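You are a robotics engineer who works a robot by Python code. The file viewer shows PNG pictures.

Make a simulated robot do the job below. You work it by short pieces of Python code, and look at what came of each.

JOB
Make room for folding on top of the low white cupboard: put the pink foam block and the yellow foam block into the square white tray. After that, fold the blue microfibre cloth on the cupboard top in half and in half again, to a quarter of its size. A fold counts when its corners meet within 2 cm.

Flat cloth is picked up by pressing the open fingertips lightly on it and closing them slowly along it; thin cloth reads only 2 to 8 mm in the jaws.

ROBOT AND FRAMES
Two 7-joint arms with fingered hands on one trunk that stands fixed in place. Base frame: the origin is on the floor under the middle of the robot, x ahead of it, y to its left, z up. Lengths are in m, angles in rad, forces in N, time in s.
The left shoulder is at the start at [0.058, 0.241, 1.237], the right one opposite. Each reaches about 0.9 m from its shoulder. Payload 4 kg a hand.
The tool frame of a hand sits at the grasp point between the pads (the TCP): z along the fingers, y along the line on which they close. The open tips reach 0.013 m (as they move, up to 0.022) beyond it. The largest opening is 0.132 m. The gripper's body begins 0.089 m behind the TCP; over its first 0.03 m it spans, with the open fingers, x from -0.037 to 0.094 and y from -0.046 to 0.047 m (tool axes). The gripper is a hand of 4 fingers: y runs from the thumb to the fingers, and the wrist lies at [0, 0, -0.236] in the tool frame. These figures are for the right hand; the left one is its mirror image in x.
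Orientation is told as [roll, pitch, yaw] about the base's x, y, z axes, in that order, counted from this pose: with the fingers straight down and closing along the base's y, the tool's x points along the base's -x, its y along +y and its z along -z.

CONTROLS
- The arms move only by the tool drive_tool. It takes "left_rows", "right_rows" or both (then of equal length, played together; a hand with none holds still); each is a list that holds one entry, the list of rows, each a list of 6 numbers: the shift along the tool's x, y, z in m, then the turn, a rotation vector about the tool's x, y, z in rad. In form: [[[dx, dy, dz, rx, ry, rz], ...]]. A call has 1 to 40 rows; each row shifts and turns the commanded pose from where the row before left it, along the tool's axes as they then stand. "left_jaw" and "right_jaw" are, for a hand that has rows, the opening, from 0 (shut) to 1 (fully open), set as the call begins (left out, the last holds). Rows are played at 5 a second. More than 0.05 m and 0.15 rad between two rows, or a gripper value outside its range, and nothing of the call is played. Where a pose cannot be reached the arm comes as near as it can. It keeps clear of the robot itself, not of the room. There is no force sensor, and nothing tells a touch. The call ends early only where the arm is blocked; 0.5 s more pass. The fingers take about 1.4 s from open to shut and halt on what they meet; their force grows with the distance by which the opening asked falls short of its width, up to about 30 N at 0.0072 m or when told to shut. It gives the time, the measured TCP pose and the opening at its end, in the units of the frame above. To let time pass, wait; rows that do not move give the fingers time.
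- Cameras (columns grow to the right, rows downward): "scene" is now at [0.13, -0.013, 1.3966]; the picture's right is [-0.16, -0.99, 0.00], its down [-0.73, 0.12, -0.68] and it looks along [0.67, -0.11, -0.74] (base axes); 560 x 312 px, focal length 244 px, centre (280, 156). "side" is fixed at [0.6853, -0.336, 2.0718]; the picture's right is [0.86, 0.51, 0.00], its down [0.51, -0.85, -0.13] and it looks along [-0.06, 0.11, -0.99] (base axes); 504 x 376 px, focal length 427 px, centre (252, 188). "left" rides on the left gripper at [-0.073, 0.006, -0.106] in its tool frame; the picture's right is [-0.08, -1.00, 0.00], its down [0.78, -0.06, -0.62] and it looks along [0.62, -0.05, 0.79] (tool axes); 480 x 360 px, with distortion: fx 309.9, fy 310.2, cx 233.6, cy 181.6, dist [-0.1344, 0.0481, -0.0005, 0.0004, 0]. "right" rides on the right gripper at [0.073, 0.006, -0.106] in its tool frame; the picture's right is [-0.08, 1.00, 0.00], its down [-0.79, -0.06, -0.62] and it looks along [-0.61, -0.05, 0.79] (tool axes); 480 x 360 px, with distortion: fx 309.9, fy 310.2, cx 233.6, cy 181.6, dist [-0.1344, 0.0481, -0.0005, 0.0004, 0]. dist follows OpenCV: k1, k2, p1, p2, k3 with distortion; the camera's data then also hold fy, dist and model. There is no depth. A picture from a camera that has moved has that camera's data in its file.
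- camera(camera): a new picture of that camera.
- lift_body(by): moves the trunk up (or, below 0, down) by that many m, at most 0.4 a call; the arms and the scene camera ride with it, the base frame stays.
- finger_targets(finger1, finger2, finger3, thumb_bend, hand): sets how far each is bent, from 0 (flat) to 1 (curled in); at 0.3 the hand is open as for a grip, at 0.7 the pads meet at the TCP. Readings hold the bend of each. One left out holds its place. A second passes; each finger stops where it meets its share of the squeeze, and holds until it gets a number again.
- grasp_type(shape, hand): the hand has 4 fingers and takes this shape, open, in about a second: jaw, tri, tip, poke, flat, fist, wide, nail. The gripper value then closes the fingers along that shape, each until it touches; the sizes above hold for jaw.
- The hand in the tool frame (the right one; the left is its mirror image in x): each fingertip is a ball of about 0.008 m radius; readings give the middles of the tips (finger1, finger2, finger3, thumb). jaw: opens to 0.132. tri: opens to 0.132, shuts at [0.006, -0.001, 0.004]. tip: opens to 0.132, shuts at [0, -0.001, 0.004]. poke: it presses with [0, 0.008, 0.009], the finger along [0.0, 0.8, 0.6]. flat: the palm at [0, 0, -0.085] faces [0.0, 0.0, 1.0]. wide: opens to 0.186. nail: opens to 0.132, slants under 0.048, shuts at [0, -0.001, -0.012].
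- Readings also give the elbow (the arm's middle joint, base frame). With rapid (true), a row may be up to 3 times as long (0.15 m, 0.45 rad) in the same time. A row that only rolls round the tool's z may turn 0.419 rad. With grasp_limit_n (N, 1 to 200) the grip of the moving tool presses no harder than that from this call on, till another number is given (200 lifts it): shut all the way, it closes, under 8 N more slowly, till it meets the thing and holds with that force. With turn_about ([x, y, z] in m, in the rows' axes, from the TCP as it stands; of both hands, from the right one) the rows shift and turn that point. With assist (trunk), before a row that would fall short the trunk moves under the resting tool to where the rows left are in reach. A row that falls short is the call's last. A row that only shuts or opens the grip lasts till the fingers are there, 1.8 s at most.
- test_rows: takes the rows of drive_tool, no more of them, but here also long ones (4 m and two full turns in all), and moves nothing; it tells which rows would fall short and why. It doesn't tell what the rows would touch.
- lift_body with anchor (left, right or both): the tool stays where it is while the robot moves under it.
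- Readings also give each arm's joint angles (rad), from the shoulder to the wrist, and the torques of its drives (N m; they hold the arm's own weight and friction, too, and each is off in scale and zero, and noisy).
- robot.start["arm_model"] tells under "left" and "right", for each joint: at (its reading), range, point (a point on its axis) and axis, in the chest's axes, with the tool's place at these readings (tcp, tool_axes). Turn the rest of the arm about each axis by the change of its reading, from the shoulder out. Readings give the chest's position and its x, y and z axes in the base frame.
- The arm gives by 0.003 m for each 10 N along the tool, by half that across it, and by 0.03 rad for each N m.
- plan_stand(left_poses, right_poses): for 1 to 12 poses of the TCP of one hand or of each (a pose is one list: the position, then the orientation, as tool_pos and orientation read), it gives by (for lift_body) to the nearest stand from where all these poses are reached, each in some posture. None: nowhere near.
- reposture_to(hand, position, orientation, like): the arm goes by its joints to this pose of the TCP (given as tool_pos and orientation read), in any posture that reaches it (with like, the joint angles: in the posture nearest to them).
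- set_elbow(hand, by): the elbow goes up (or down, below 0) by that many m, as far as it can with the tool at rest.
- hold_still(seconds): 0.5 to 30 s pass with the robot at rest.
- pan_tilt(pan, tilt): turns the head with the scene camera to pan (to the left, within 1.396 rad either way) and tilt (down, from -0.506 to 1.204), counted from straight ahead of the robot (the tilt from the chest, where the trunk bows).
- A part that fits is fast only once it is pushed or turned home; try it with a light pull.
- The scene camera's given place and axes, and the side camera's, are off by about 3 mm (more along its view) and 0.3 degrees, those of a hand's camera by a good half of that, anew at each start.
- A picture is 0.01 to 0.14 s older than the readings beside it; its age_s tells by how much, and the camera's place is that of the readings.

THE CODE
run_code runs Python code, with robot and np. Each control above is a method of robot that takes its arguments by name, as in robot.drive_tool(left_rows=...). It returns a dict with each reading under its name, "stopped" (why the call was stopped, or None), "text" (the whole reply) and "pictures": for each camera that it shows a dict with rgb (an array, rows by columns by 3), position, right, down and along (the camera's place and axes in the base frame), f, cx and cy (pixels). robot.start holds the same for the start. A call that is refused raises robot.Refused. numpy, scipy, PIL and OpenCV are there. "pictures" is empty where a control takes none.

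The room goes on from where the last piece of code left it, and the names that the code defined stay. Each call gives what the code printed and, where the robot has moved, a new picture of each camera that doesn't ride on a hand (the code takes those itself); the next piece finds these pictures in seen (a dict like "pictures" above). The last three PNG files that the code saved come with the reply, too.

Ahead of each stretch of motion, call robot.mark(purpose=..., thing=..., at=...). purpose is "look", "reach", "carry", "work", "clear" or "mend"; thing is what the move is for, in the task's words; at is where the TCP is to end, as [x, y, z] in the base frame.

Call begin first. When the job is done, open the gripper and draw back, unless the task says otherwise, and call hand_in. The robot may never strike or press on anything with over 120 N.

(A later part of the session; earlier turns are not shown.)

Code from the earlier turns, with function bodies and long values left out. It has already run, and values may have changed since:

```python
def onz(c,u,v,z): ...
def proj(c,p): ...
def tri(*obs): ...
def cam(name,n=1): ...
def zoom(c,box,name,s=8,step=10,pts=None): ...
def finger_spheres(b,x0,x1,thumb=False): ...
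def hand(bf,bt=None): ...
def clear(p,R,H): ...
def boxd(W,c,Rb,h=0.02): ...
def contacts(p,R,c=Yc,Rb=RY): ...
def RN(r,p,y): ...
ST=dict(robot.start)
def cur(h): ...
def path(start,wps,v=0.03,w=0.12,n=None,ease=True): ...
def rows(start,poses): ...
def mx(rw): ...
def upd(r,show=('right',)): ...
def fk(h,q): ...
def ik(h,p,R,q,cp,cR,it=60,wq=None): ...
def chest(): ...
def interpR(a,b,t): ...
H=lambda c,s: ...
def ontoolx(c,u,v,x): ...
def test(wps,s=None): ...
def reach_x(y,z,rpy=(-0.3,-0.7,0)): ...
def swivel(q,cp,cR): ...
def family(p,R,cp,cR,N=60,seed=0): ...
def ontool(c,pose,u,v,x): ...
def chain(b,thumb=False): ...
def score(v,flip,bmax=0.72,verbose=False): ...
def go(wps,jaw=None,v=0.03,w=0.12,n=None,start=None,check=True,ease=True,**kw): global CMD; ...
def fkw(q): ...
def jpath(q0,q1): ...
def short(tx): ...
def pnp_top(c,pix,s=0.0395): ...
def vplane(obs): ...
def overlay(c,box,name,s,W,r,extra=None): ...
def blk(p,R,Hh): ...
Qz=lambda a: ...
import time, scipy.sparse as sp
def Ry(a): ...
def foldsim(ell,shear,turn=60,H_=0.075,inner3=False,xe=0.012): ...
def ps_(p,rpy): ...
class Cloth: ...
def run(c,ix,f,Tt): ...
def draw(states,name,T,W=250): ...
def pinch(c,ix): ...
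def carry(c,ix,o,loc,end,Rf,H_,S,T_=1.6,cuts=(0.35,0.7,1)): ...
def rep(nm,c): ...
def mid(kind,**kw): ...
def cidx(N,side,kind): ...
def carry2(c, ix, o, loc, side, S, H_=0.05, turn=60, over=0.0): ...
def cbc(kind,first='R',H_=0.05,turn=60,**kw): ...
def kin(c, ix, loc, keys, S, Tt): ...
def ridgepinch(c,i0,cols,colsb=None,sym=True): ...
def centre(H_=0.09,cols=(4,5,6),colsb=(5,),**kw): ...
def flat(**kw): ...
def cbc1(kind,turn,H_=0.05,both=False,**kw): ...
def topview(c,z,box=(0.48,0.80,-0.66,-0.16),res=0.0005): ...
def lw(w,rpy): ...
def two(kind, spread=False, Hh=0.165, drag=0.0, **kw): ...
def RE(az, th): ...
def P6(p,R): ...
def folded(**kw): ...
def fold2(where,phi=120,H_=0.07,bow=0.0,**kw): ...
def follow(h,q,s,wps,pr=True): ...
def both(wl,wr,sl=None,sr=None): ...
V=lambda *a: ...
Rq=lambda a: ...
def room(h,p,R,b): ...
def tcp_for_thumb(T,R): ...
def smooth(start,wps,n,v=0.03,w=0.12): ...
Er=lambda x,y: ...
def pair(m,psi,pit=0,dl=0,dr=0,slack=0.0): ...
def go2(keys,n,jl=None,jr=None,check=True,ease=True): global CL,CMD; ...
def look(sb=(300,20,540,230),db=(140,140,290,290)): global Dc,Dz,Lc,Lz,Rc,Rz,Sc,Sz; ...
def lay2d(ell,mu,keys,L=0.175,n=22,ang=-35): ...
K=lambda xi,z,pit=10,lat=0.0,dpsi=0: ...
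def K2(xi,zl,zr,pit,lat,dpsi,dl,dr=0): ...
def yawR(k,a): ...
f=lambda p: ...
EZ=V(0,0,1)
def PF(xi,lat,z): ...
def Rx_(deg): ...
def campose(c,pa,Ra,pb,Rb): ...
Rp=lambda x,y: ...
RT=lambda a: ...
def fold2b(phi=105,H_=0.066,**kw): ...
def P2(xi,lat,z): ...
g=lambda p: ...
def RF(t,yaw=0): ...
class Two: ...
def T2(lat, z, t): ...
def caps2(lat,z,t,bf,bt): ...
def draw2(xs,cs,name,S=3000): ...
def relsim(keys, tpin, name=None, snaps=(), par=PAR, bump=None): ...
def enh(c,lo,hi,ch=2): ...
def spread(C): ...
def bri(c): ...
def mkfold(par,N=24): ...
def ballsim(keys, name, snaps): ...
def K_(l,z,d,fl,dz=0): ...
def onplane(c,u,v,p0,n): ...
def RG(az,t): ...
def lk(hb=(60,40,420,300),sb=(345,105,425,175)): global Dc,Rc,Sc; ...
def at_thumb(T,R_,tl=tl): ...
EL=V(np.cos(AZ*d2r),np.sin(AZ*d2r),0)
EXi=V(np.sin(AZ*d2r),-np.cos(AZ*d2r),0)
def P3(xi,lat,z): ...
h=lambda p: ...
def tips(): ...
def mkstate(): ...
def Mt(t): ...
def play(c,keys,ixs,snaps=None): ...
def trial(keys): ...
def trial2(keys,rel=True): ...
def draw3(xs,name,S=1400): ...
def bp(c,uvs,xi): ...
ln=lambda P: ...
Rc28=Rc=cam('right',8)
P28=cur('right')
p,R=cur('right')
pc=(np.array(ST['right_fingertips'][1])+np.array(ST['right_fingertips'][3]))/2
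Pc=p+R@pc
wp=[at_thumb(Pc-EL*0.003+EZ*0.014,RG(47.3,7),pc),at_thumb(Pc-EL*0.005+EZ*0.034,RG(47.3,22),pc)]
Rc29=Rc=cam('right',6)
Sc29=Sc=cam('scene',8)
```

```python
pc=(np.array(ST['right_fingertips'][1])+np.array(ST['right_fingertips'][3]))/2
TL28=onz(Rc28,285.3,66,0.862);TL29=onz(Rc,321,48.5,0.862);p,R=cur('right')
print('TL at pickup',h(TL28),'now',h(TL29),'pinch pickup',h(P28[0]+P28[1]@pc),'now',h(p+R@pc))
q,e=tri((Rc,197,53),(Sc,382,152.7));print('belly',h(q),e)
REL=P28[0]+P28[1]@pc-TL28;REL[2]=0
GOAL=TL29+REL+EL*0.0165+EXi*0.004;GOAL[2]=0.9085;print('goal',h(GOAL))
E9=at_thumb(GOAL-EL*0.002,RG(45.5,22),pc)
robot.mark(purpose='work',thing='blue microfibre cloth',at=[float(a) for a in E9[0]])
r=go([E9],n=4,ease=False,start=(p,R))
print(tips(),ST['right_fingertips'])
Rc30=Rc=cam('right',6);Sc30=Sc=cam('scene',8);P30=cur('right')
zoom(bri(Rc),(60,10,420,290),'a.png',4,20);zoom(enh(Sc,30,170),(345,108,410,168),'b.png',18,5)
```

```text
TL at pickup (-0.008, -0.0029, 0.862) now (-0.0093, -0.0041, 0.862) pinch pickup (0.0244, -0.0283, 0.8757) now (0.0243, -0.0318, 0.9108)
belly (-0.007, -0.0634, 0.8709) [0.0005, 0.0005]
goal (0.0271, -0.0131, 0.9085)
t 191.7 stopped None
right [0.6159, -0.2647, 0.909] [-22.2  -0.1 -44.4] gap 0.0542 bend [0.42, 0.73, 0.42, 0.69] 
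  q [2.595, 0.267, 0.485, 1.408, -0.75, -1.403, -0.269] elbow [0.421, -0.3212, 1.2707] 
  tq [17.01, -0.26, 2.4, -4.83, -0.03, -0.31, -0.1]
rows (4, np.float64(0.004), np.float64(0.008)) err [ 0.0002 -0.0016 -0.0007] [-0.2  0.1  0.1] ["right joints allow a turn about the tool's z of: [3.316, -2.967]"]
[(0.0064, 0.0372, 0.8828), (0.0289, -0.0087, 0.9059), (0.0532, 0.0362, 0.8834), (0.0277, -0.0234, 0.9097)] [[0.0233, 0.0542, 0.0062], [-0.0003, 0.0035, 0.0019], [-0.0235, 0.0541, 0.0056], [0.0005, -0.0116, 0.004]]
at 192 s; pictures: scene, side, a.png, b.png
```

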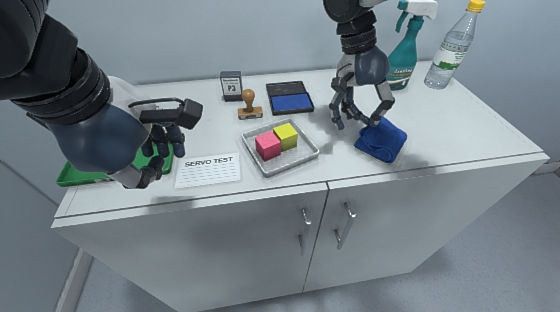

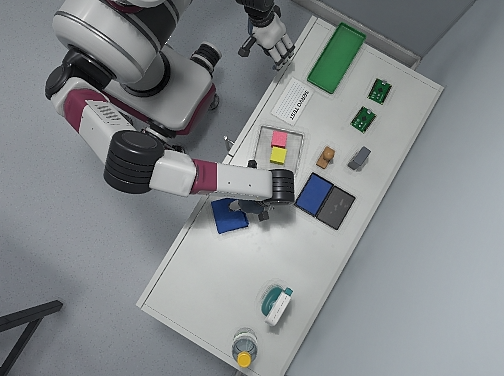

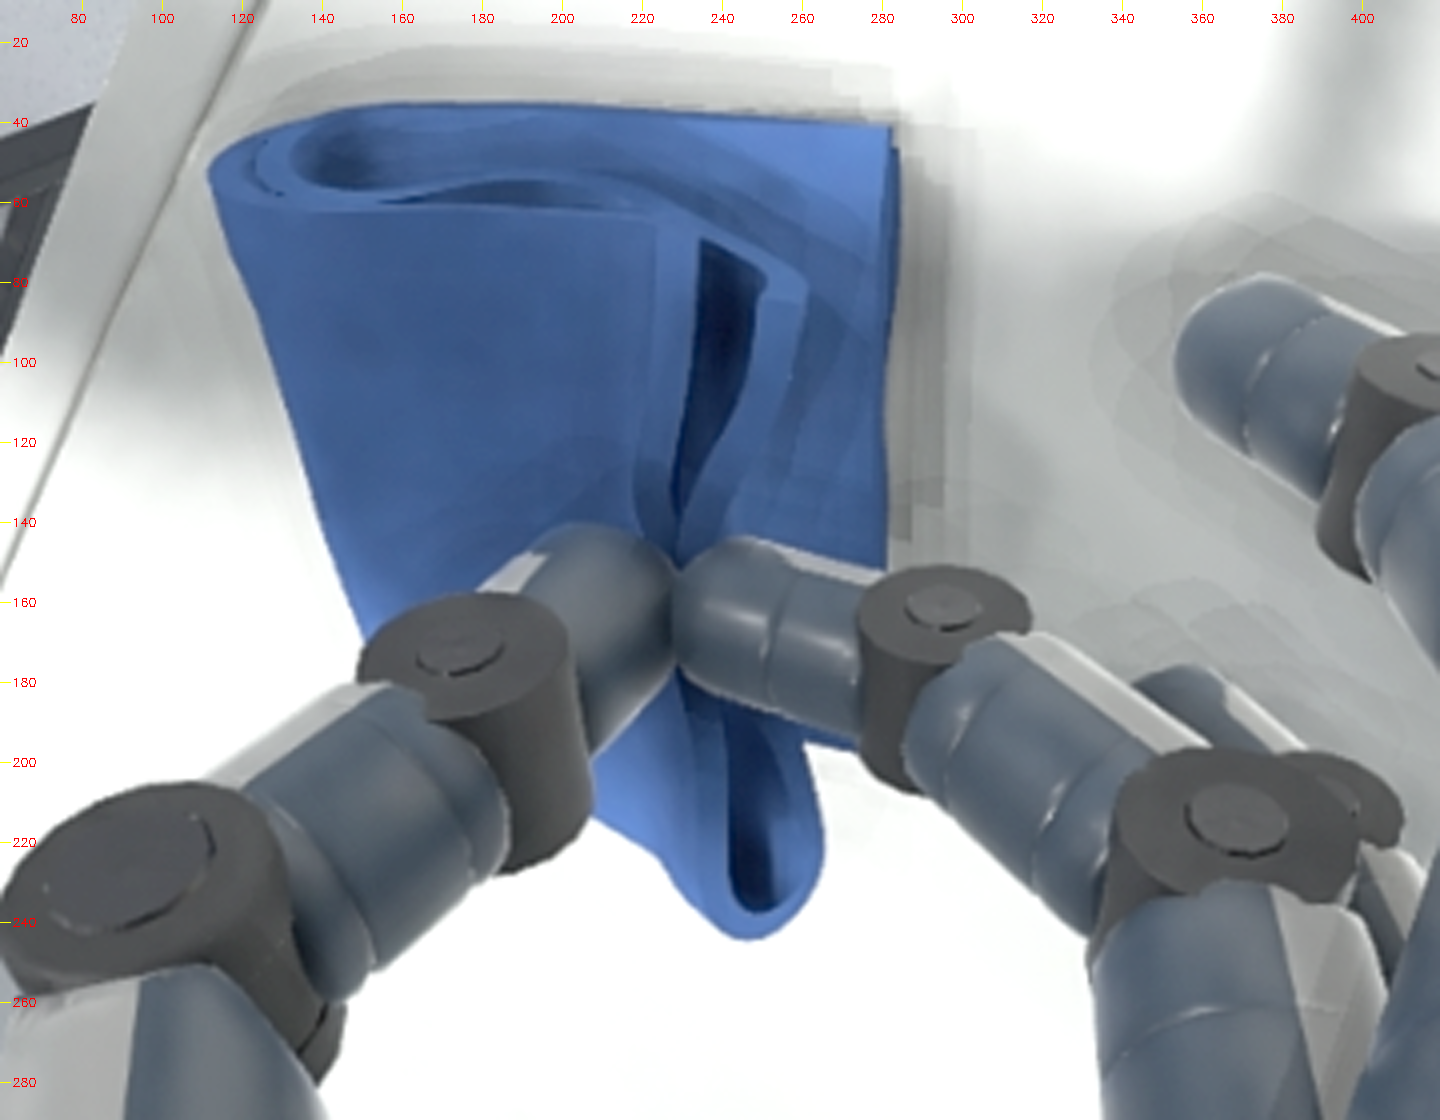

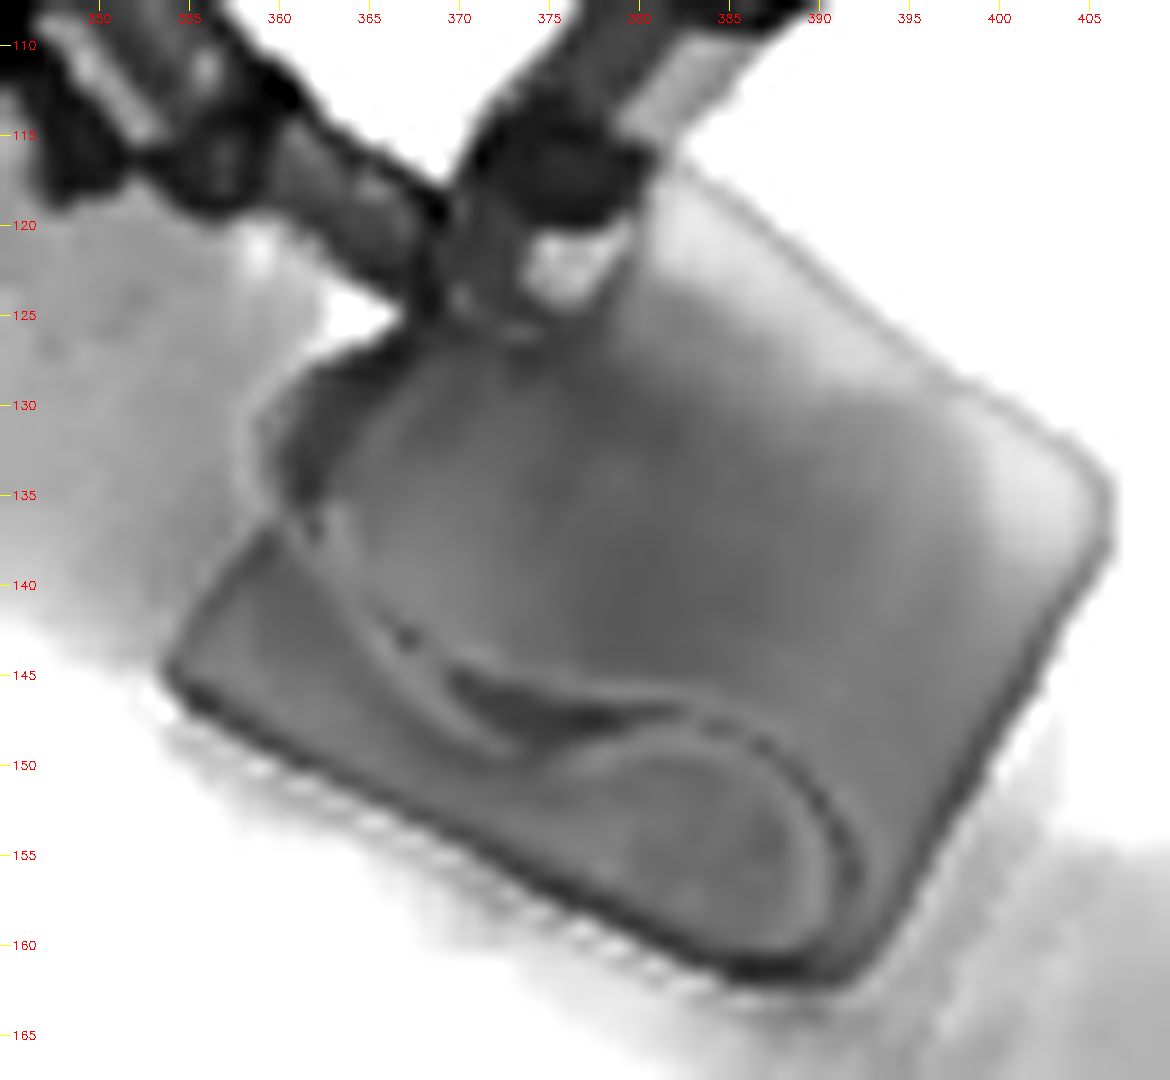

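```python
p,R=cur('right');TL30=onz(Rc,282,41.3,0.862);print('TL',h(TL30),'BL',h(onz(Rc,284.3,46.5,0.857)),'pinch',h(p+R@pc))
Q={}
for nm,a,b in (('belly',(183,56),(374.5,149.8)),('Tloop',(150,58.5),(383,148.5)),('TR',(255,80),(359.3,131.5)),('BR',(229,66),(362.8,136.5)),('Bapex',(117,52),(393.5,155))):
    q,e=tri((Rc,)+a,(Sc,)+b);Q[nm]=q;print(nm,h(q),e)
Te=bp(Sc,[(374.5,149.8),(371,148.7),(367,145),(363.5,140),(360.3,136),(359.2,131.5)],(-0.005,-0.003));print(Te,ln(Te))
Be=bp(Sc,[(383,146.3),(377,145.8),(371,144.2),(366,140.7),(362.8,136.5)],(-0.007,-0.007));print(Be,ln(Be))
```

```text
TL (-0.0096, -0.0031, 0.862) BL (-0.006, -0.0034, 0.857) pinch (0.0283, -0.0161, 0.9078)
belly (-0.0065, -0.0488, 0.8723) [0.0015, 0.0015]
Tloop (-0.0076, -0.062, 0.8834) [0.0002, 0.0002]
TR (-0.0035, -0.0051, 0.8982) [0.0011, 0.0011]
BR (-0.0077, -0.0165, 0.8935) [0.0001, 0.0001]
Bapex (-0.01, -0.0851, 0.8797) [0.0003, 0.0003]
[[-0.005  -0.0477  0.8693]
 [-0.0046 -0.0403  0.8681]
 [-0.0042 -0.0299  0.8732]
 [-0.0038 -0.0197  0.8821]
 [-0.0034 -0.0108  0.8888]
 [-0.003  -0.0057  0.8986]] [0.     0.0075 0.0191 0.0326 0.0438 0.0548]
[[-0.007  -0.0604  0.8885]
 [-0.007  -0.0494  0.8838]
 [-0.007  -0.0372  0.8818]
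 [-0.007  -0.0254  0.8857]
 [-0.007  -0.0165  0.893 ]] [0.     0.012  0.0243 0.0368 0.0483]
at 192 s; pictures: none, as the robot has not moved
```

```python
GOAL=TL30+REL+EL*0.016+EXi*0.004;GOAL[2]=0.877;print(h(GOAL))
mid=GOAL-EL*0.001+EZ*0.015
wp=[at_thumb(mid,RG(45.5,12),pc),at_thumb(GOAL,RG(45.5,0),pc)]
robot.mark(purpose='work',thing='blue microfibre cloth',at=[float(a) for a in wp[-1][0]])
r=go(wp,n=6,start=(p,R))
print(tips())
Rc31=cam('right',3)
robot.mark(purpose='clear',thing='blue microfibre cloth',at=[float(a) for a in wp[-1][0]])
r=upd(robot.finger_targets(finger1=0.42,finger2=0.42,finger3=0.42,thumb_bend=0.69,hand='right'))
print(tips())
time.sleep(1.0)
Rc32=Rc=cam('right',6);Sc32=Sc=cam('scene',8);P32=cur('right')
zoom(bri(Rc31),(60,20,420,300),'c.png',3,20);zoom(bri(Rc),(60,20,420,300),'a.png',4,20);zoom(enh(Sc,30,170),(340,112,405,168),'b.png',18,5)
```

```text
(0.0268, -0.0126, 0.877)
t 193.5 stopped None
right [0.6157, -0.2613, 0.8816] [  0.1   0.4 -44.2] gap 0.0541 bend [0.42, 0.73, 0.42, 0.69] 
  q [2.704, 0.499, 0.464, 1.71, -0.843, -0.97, -0.215] elbow [0.3792, -0.394, 1.2792] 
  tq [15.08, -1.82, 3.74, -4.49, 0.15, -0.01, -0.13]
rows (6, np.float64(0.007), np.float64(0.092)) err [-0.0009  0.0004  0.0017] [0.3 0.2 0.3] ["right joints allow a turn about the tool's z of: [4.189, -2.967]"]
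[(0.0039, 0.0459, 0.8756), (0.0264, -0.0053, 0.8797), (0.0507, 0.0447, 0.8759), (0.0253, -0.0204, 0.8776)]
t 194.7 stopped None
right [0.6155, -0.2613, 0.882] [  0.1   0.4 -44.2] gap 0.0544 bend [0.42, 0.56, 0.42, 0.69] 
  q [2.704, 0.499, 0.464, 1.71, -0.843, -0.972, -0.215] elbow [0.3792, -0.394, 1.2792] 
  tq [14.98, -2.58, 3.53, -4.2, 0.08, 0.02, -0.08]
[(0.0037, 0.0457, 0.876), (0.0264, 0.0213, 0.8739), (0.0505, 0.0446, 0.8763), (0.0254, -0.0203, 0.8797)]
at 195 s; pictures: scene, side, c.png, a.png, b.png
```

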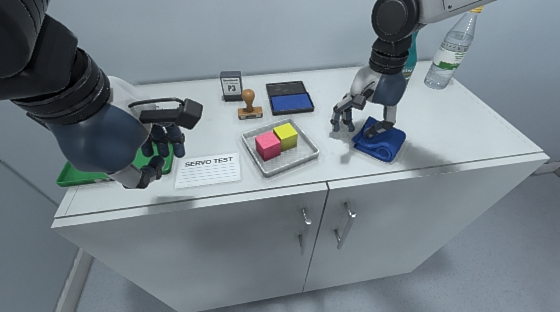

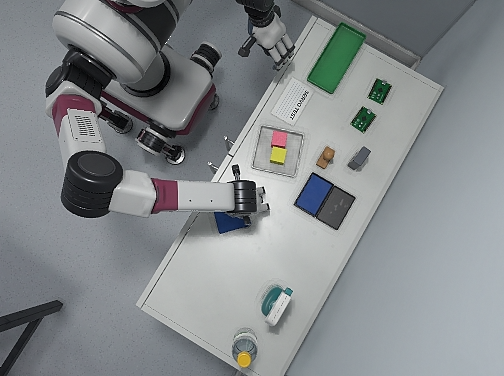

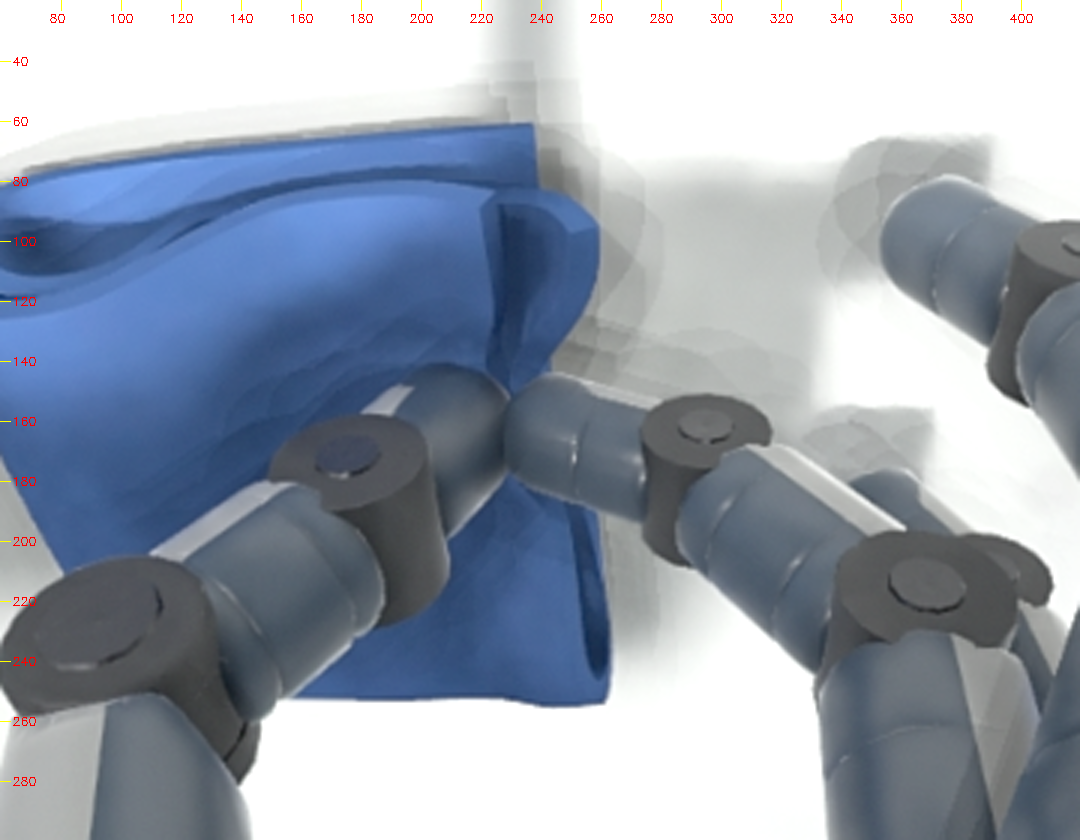

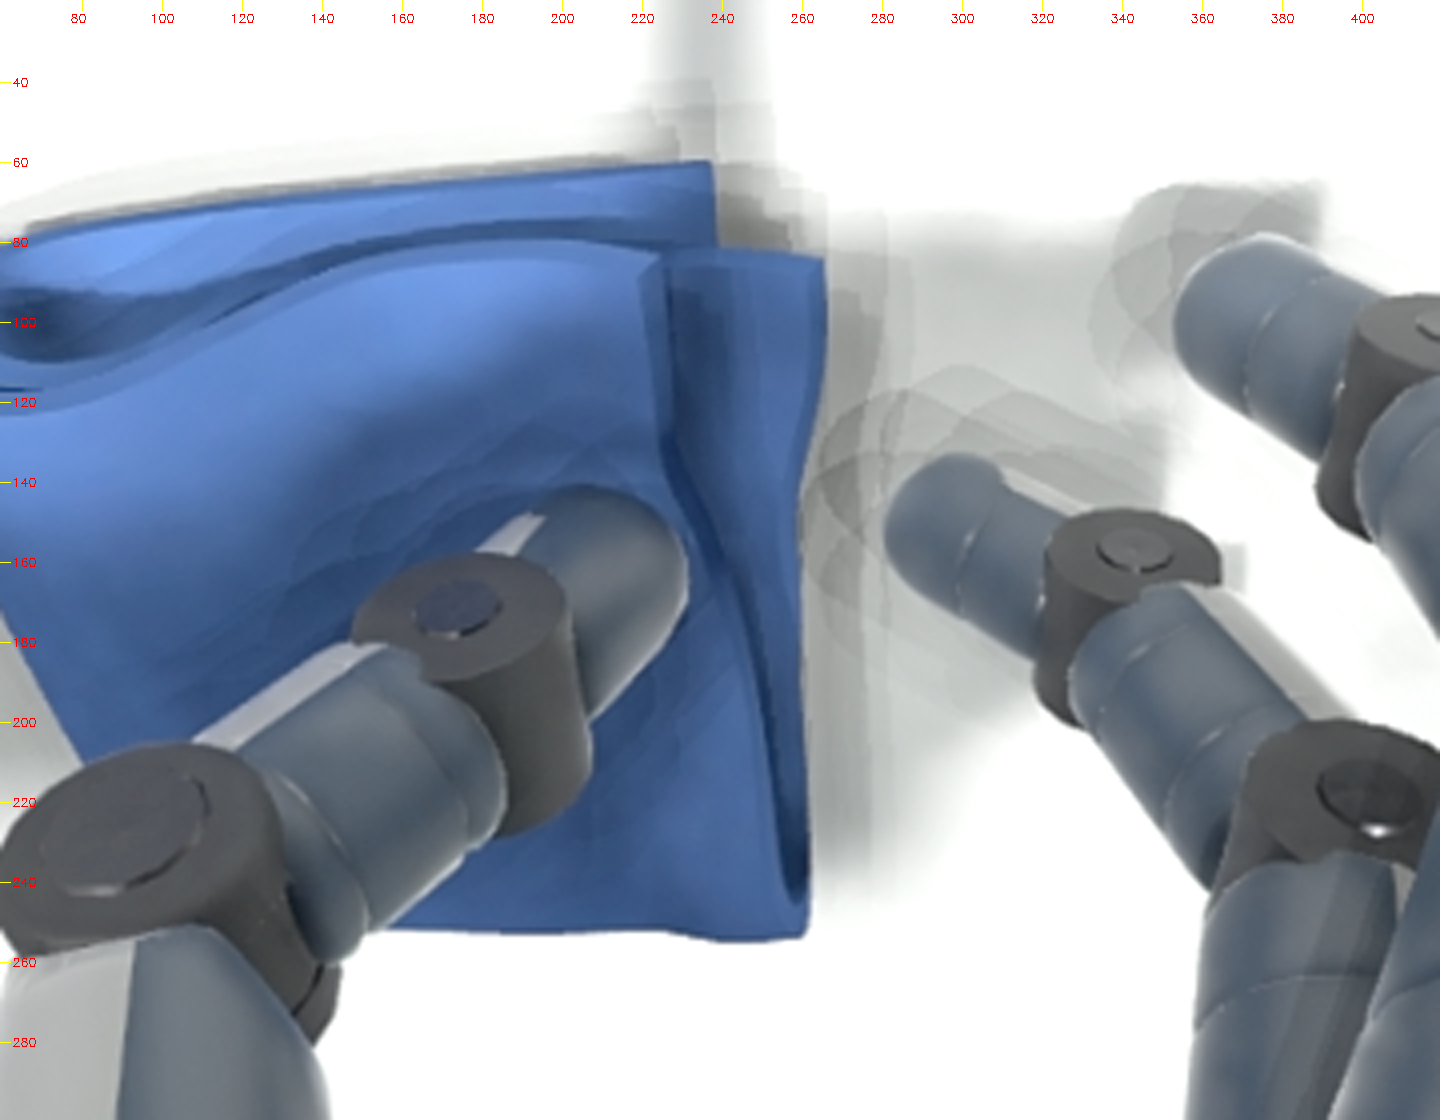

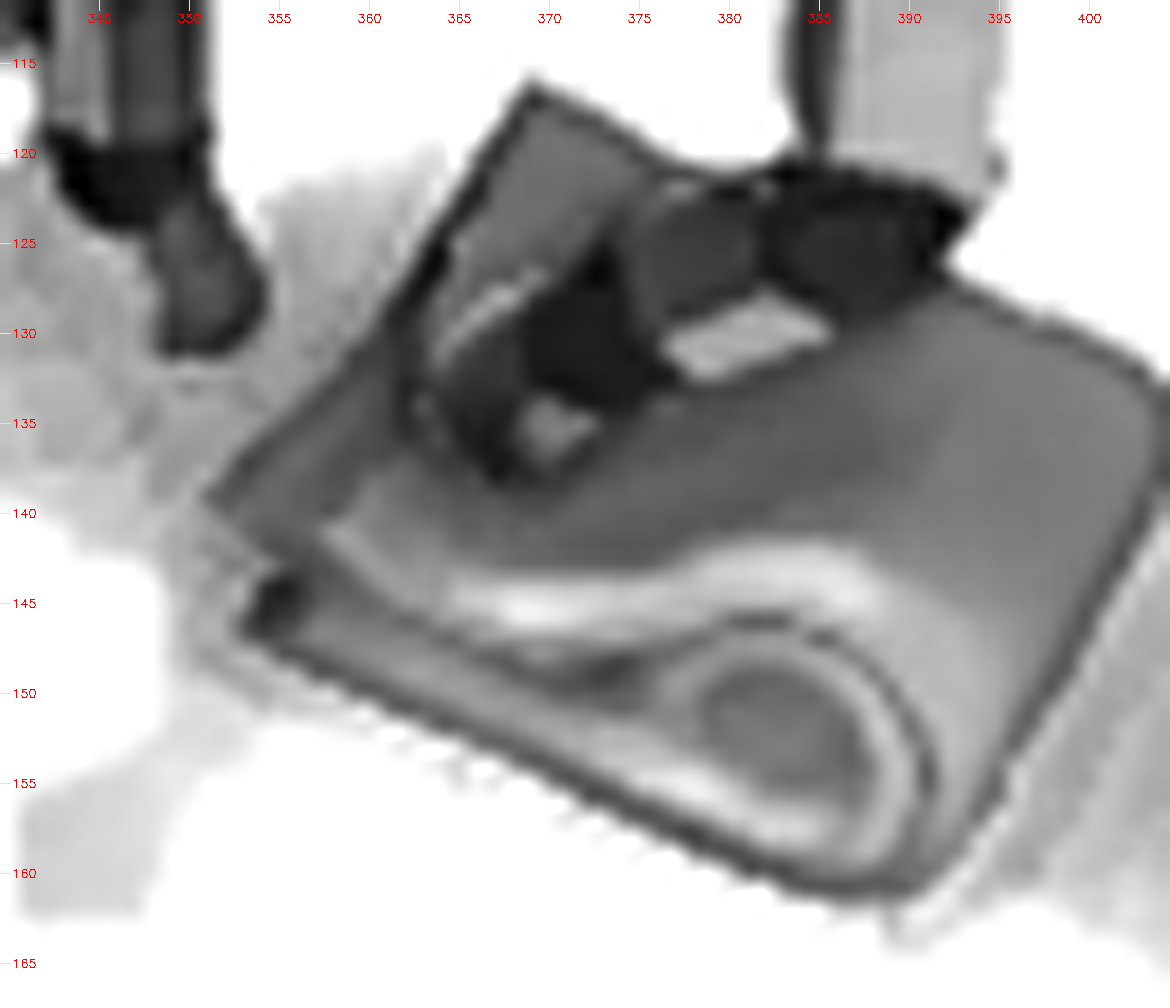

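```python
Rc32=Rc=cam('right',10);Sc32=Sc=cam('scene',12)
zoom(enh(Rc,35,170),(200,45,285,115),'a.png',14,5);zoom(enh(Sc,30,200),(344,130,372,156),'b.png',34,2)
for nm,uv,zs in (('BR',(222.3,85),(0.870,0.873,0.876,0.879)),('TL',(237.3,60),(0.859,0.861,0.863)),('TR',(263.5,85.5),(0.865,0.868,0.871))):
    print(nm,[(h(onz(Rc,*uv,z)),proj(Sc,onz(Rc,*uv,z)).round(1).tolist()) for z in zs])
```

```text
BR [((-0.0039, -0.0106, 0.87), [358.1, 142.5]), ((-0.005, -0.0104, 0.873), [358.1, 141.7]), ((-0.0061, -0.0102, 0.876), [358.2, 141.0]), ((-0.0071, -0.01, 0.879), [358.2, 140.2])]
TL [((-0.01, -0.0041, 0.859), [353.0, 146.5]), ((-0.0105, -0.004, 0.861), [353.1, 146.0]), ((-0.0111, -0.004, 0.863), [353.2, 145.5])]
TR [((-0.0002, 0.0058, 0.865), [351.1, 140.3]), ((-0.0014, 0.0056, 0.868), [351.3, 139.6]), ((-0.0025, 0.0054, 0.871), [351.5, 139.0])]
at 195 s; pictures: a.png, b.png
```

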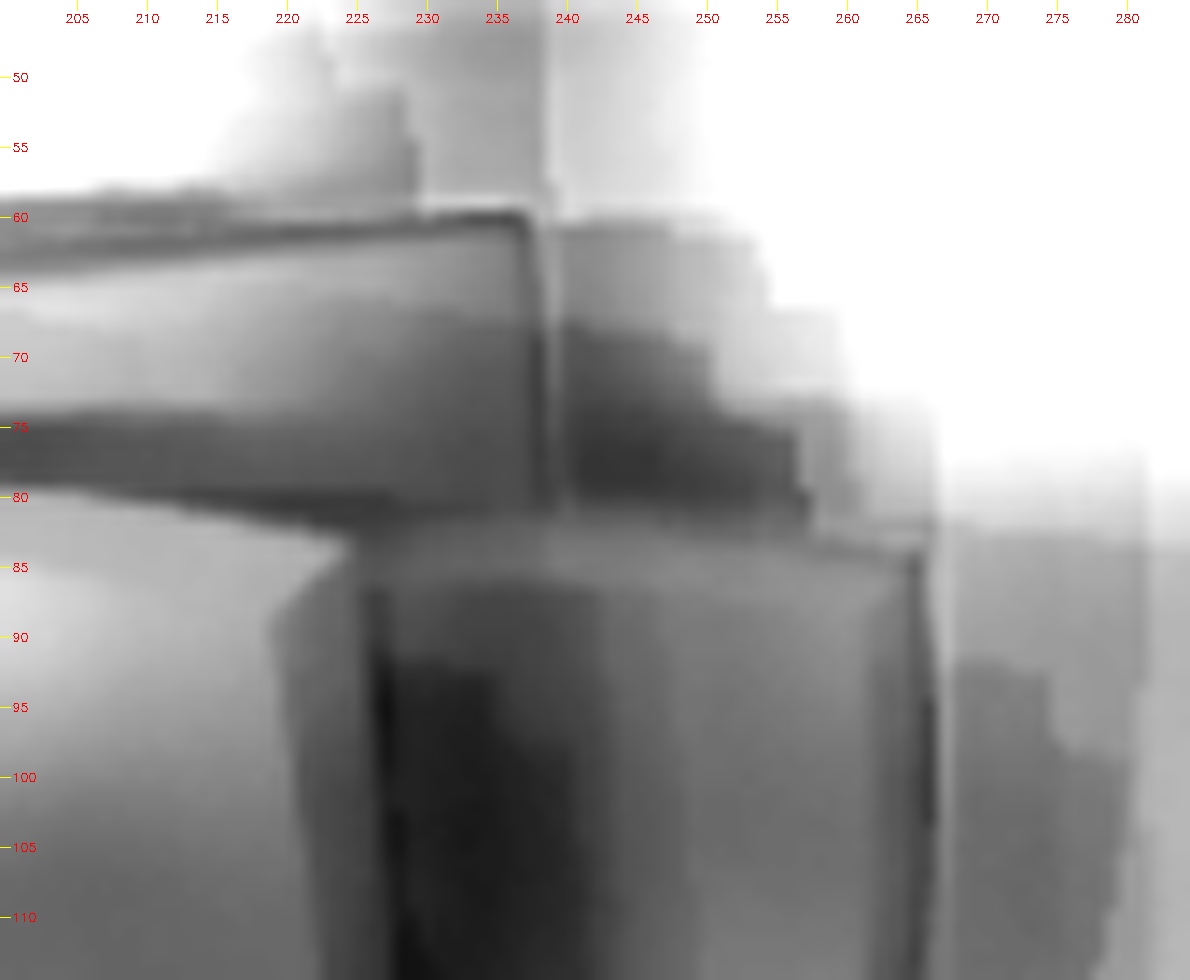

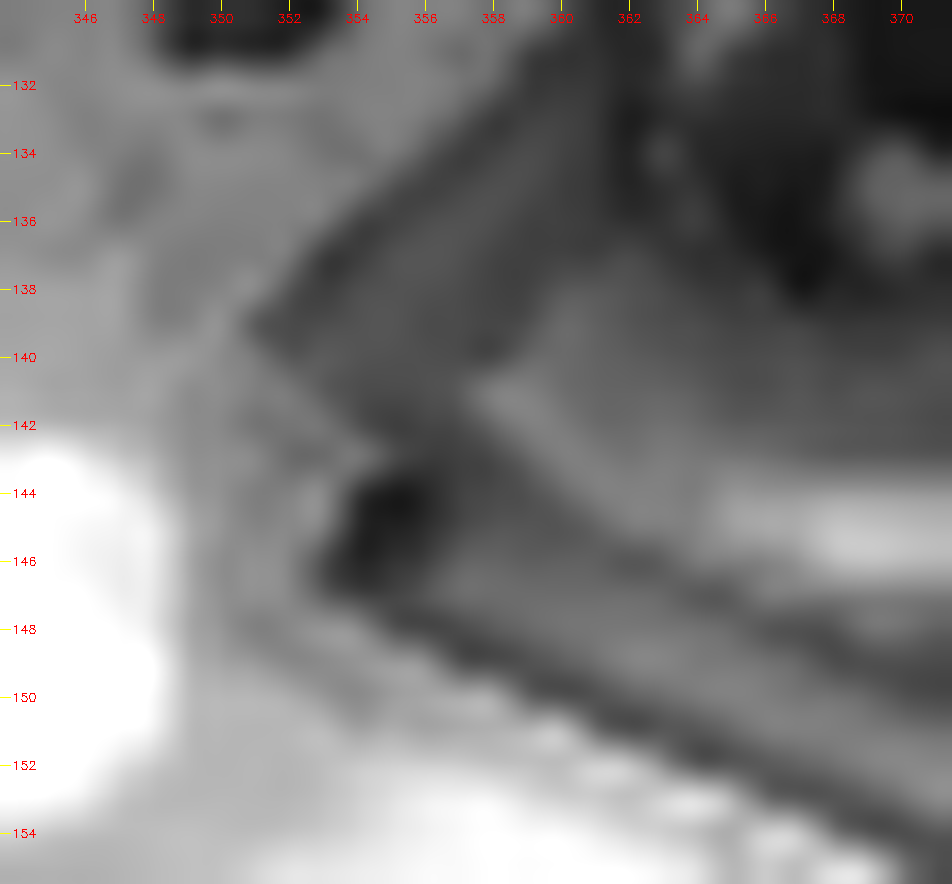

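```python
s=cur('right');E10=(s[0]+EZ*0.016,s[1])
robot.mark(purpose='clear',thing='blue microfibre cloth',at=[float(a) for a in E10[0]])
r=go([E10],n=3,ease=False,start=s)
print(tips())
time.sleep(1.5)
Rc33=Rc=cam('right',10);Sc33=Sc=cam('scene',12);P33=cur('right')
zoom(bri(Rc),(20,20,380,300),'c.png',4,20);zoom(enh(Rc,35,170),(200,30,285,100),'a.png',14,5);zoom(enh(Sc,30,190),(342,112,412,168),'b.png',18,5)
```

```text
t 195.7 stopped None
right [0.6156, -0.2617, 0.8971] [  0.1   0.4 -44.2] gap 0.0546 bend [0.42, 0.44, 0.42, 0.69] 
  q [2.731, 0.503, 0.471, 1.7, -0.826, -1.005, -0.229] elbow [0.3714, -0.3955, 1.2866] 
  tq [14.53, -2.91, 3.78, -4.62, 0.08, 0.09, -0.06]
rows (3, np.float64(0.005), np.float64(0.0)) err [ 0.0001 -0.0004 -0.0009] [-0. -0.  0.] ["right joints allow a turn about the tool's z of: [4.189, -2.967]"]
[(0.0041, 0.0455, 0.8911), (0.0274, 0.0419, 0.8909), (0.0509, 0.0444, 0.8914), (0.0257, -0.0205, 0.8948)]
at 196 s; pictures: scene, side, c.png, a.png, b.png
```

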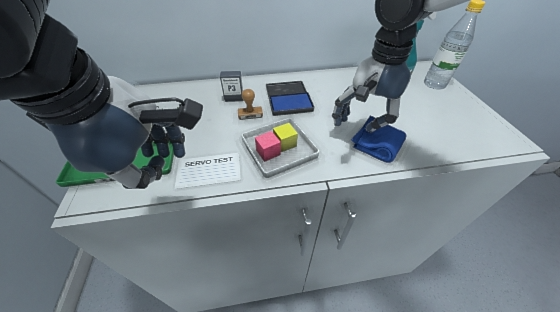

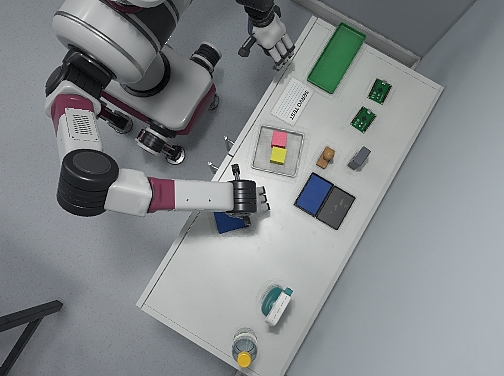

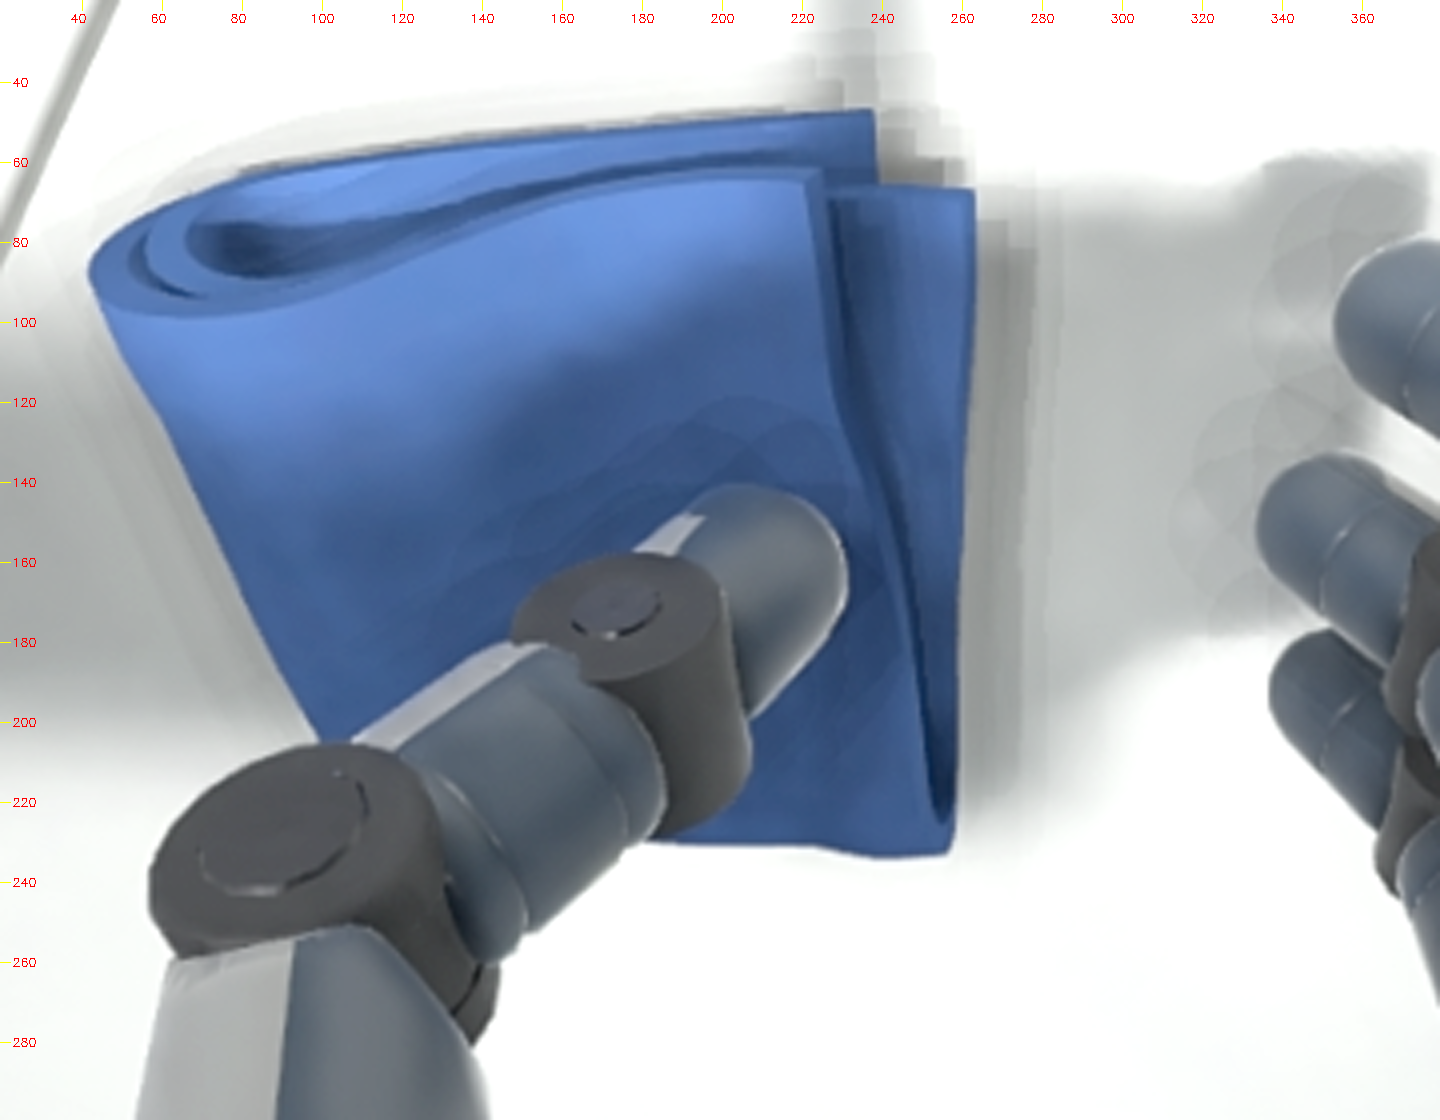

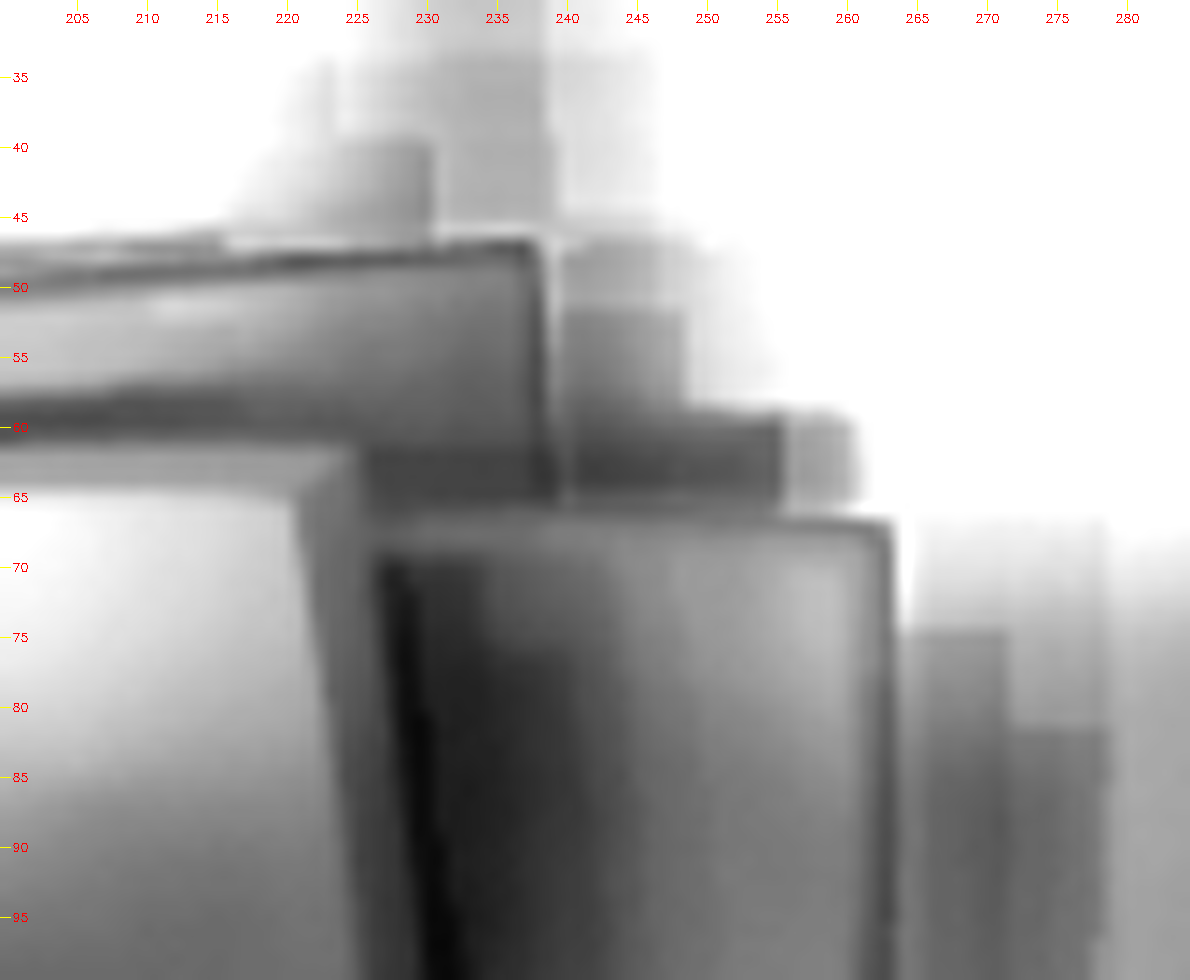

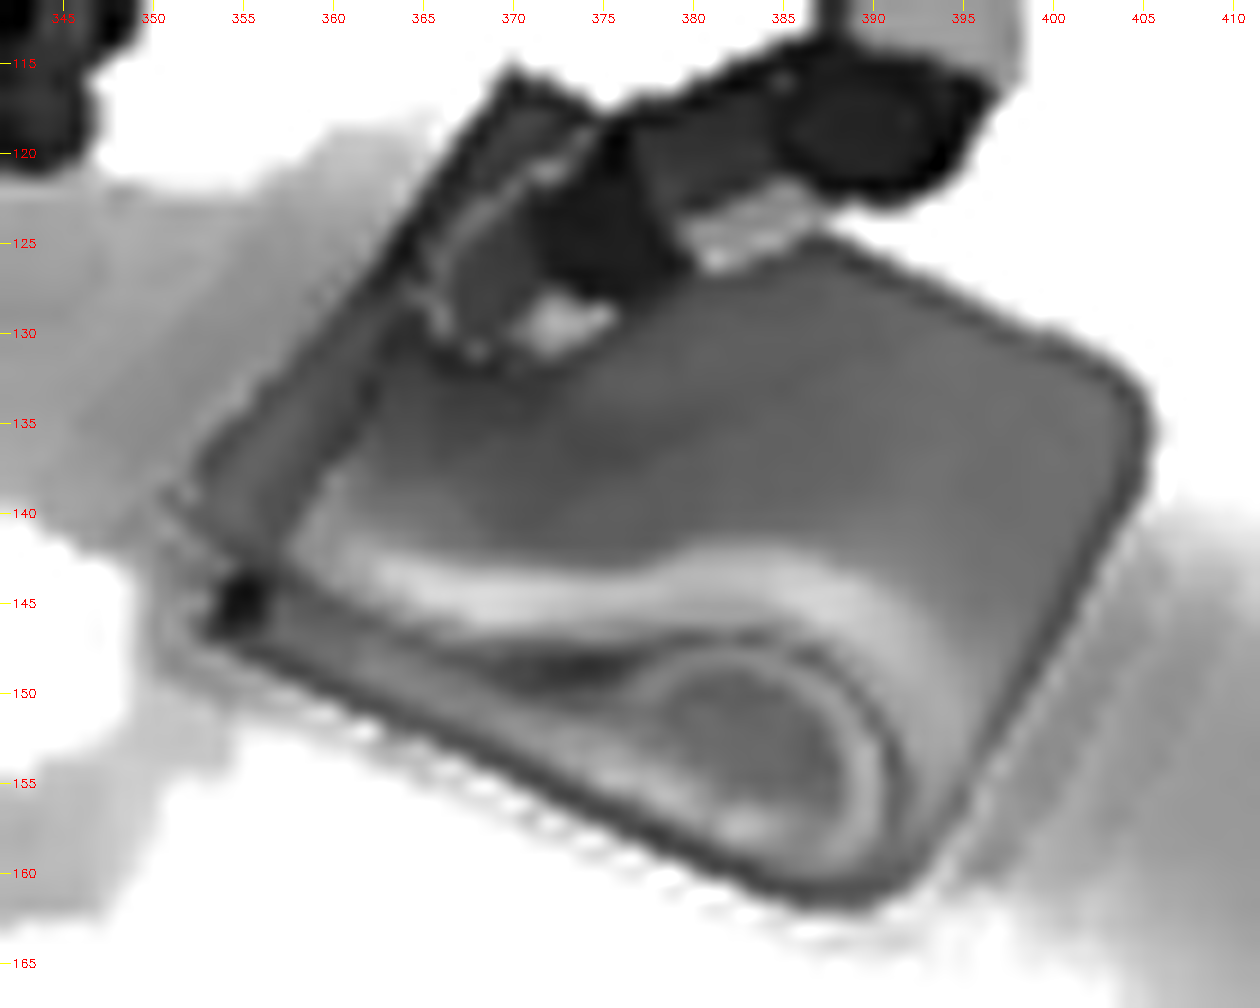

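```python
zoom(enh(Sc,30,200),(344,130,372,156),'b.png',34,2)
Dc=cam('side',10);zoom(bri(Dc),(205,190,265,245),'c.png',16,5)
for nm,uv,zs in (('BR',(222.8,63.3),(0.868,0.871,0.874,0.877)),('TL',(237.5,47),(0.859,0.861,0.863)),('TR',(262,68),(0.863,0.866,0.869))):
    print(nm,[(h(onz(Rc,*uv,z)),proj(Sc,onz(Rc,*uv,z)).round(1).tolist()) for z in zs])
for nm,a,b in (('Tloop',(85,91),(382.5,147.8)),('Bloop',(72,97),(385,145)),('Tapex',(59,83),(390,155)),('CR',(256,233),(370,115.5))):
    q,e=tri((Rc,)+a,(Sc,)+b);print(nm,h(q),e)
for zb in (0.870,0.872,0.874):
    C={'TL':onz(Rc,237.5,47,0.861),'TR':onz(Rc,262,68,0.866),'BR':onz(Rc,222.8,63.3,zb)};C['BL']=C['TL']+EXi*0.0037-EL*0.0003-EZ*0.004
    print(zb);spread(C)
```

```text
BR [((-0.0058, -0.0103, 0.868), [357.4, 143.6]), ((-0.0067, -0.0101, 0.871), [357.4, 142.8]), ((-0.0076, -0.0099, 0.874), [357.5, 142.0]), ((-0.0084, -0.0097, 0.877), [357.6, 141.2])]
TL [((-0.0099, -0.0034, 0.859), [352.7, 146.4]), ((-0.0104, -0.0034, 0.861), [352.8, 145.9]), ((-0.0109, -0.0034, 0.863), [352.9, 145.4])]
TR [((-0.0005, 0.0069, 0.863), [350.4, 140.8]), ((-0.0014, 0.0067, 0.866), [350.6, 140.1]), ((-0.0024, 0.0065, 0.869), [350.8, 139.4])]
Tloop (-0.0093, -0.0625, 0.8886) [0.0023, 0.0023]
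Bloop (-0.0102, -0.0641, 0.8978) [0.0015, 0.0015]
Tapex (-0.0098, -0.0802, 0.8775) [0.001, 0.001]
CR (0.0903, -0.0019, 0.8786) [0.0003, 0.0003]
0.87
TL TR 3D 14.4 2D 13.5
TL BR 3D 12.0 2D 7.9
TL BL 3D 5.5 2D 3.7
TR BR 3D 18.0 2D 17.6
TR BL 3D 14.7 2D 11.6
BR BL 3D 14.5 2D 6.5
0.872
TL TR 3D 14.4 2D 13.5
TL BR 3D 13.3 2D 7.5
TL BL 3D 5.5 2D 3.7
TR BR 3D 18.6 2D 17.6
TR BL 3D 14.7 2D 11.6
BR BL 3D 16.3 2D 6.4
0.874
TL TR 3D 14.4 2D 13.5
TL BR 3D 14.8 2D 7.1
TL BL 3D 5.5 2D 3.7
TR BR 3D 19.4 2D 17.7
TR BL 3D 14.7 2D 11.6
BR BL 3D 18.1 2D 6.3
at 196 s; pictures: b.png, c.png
```

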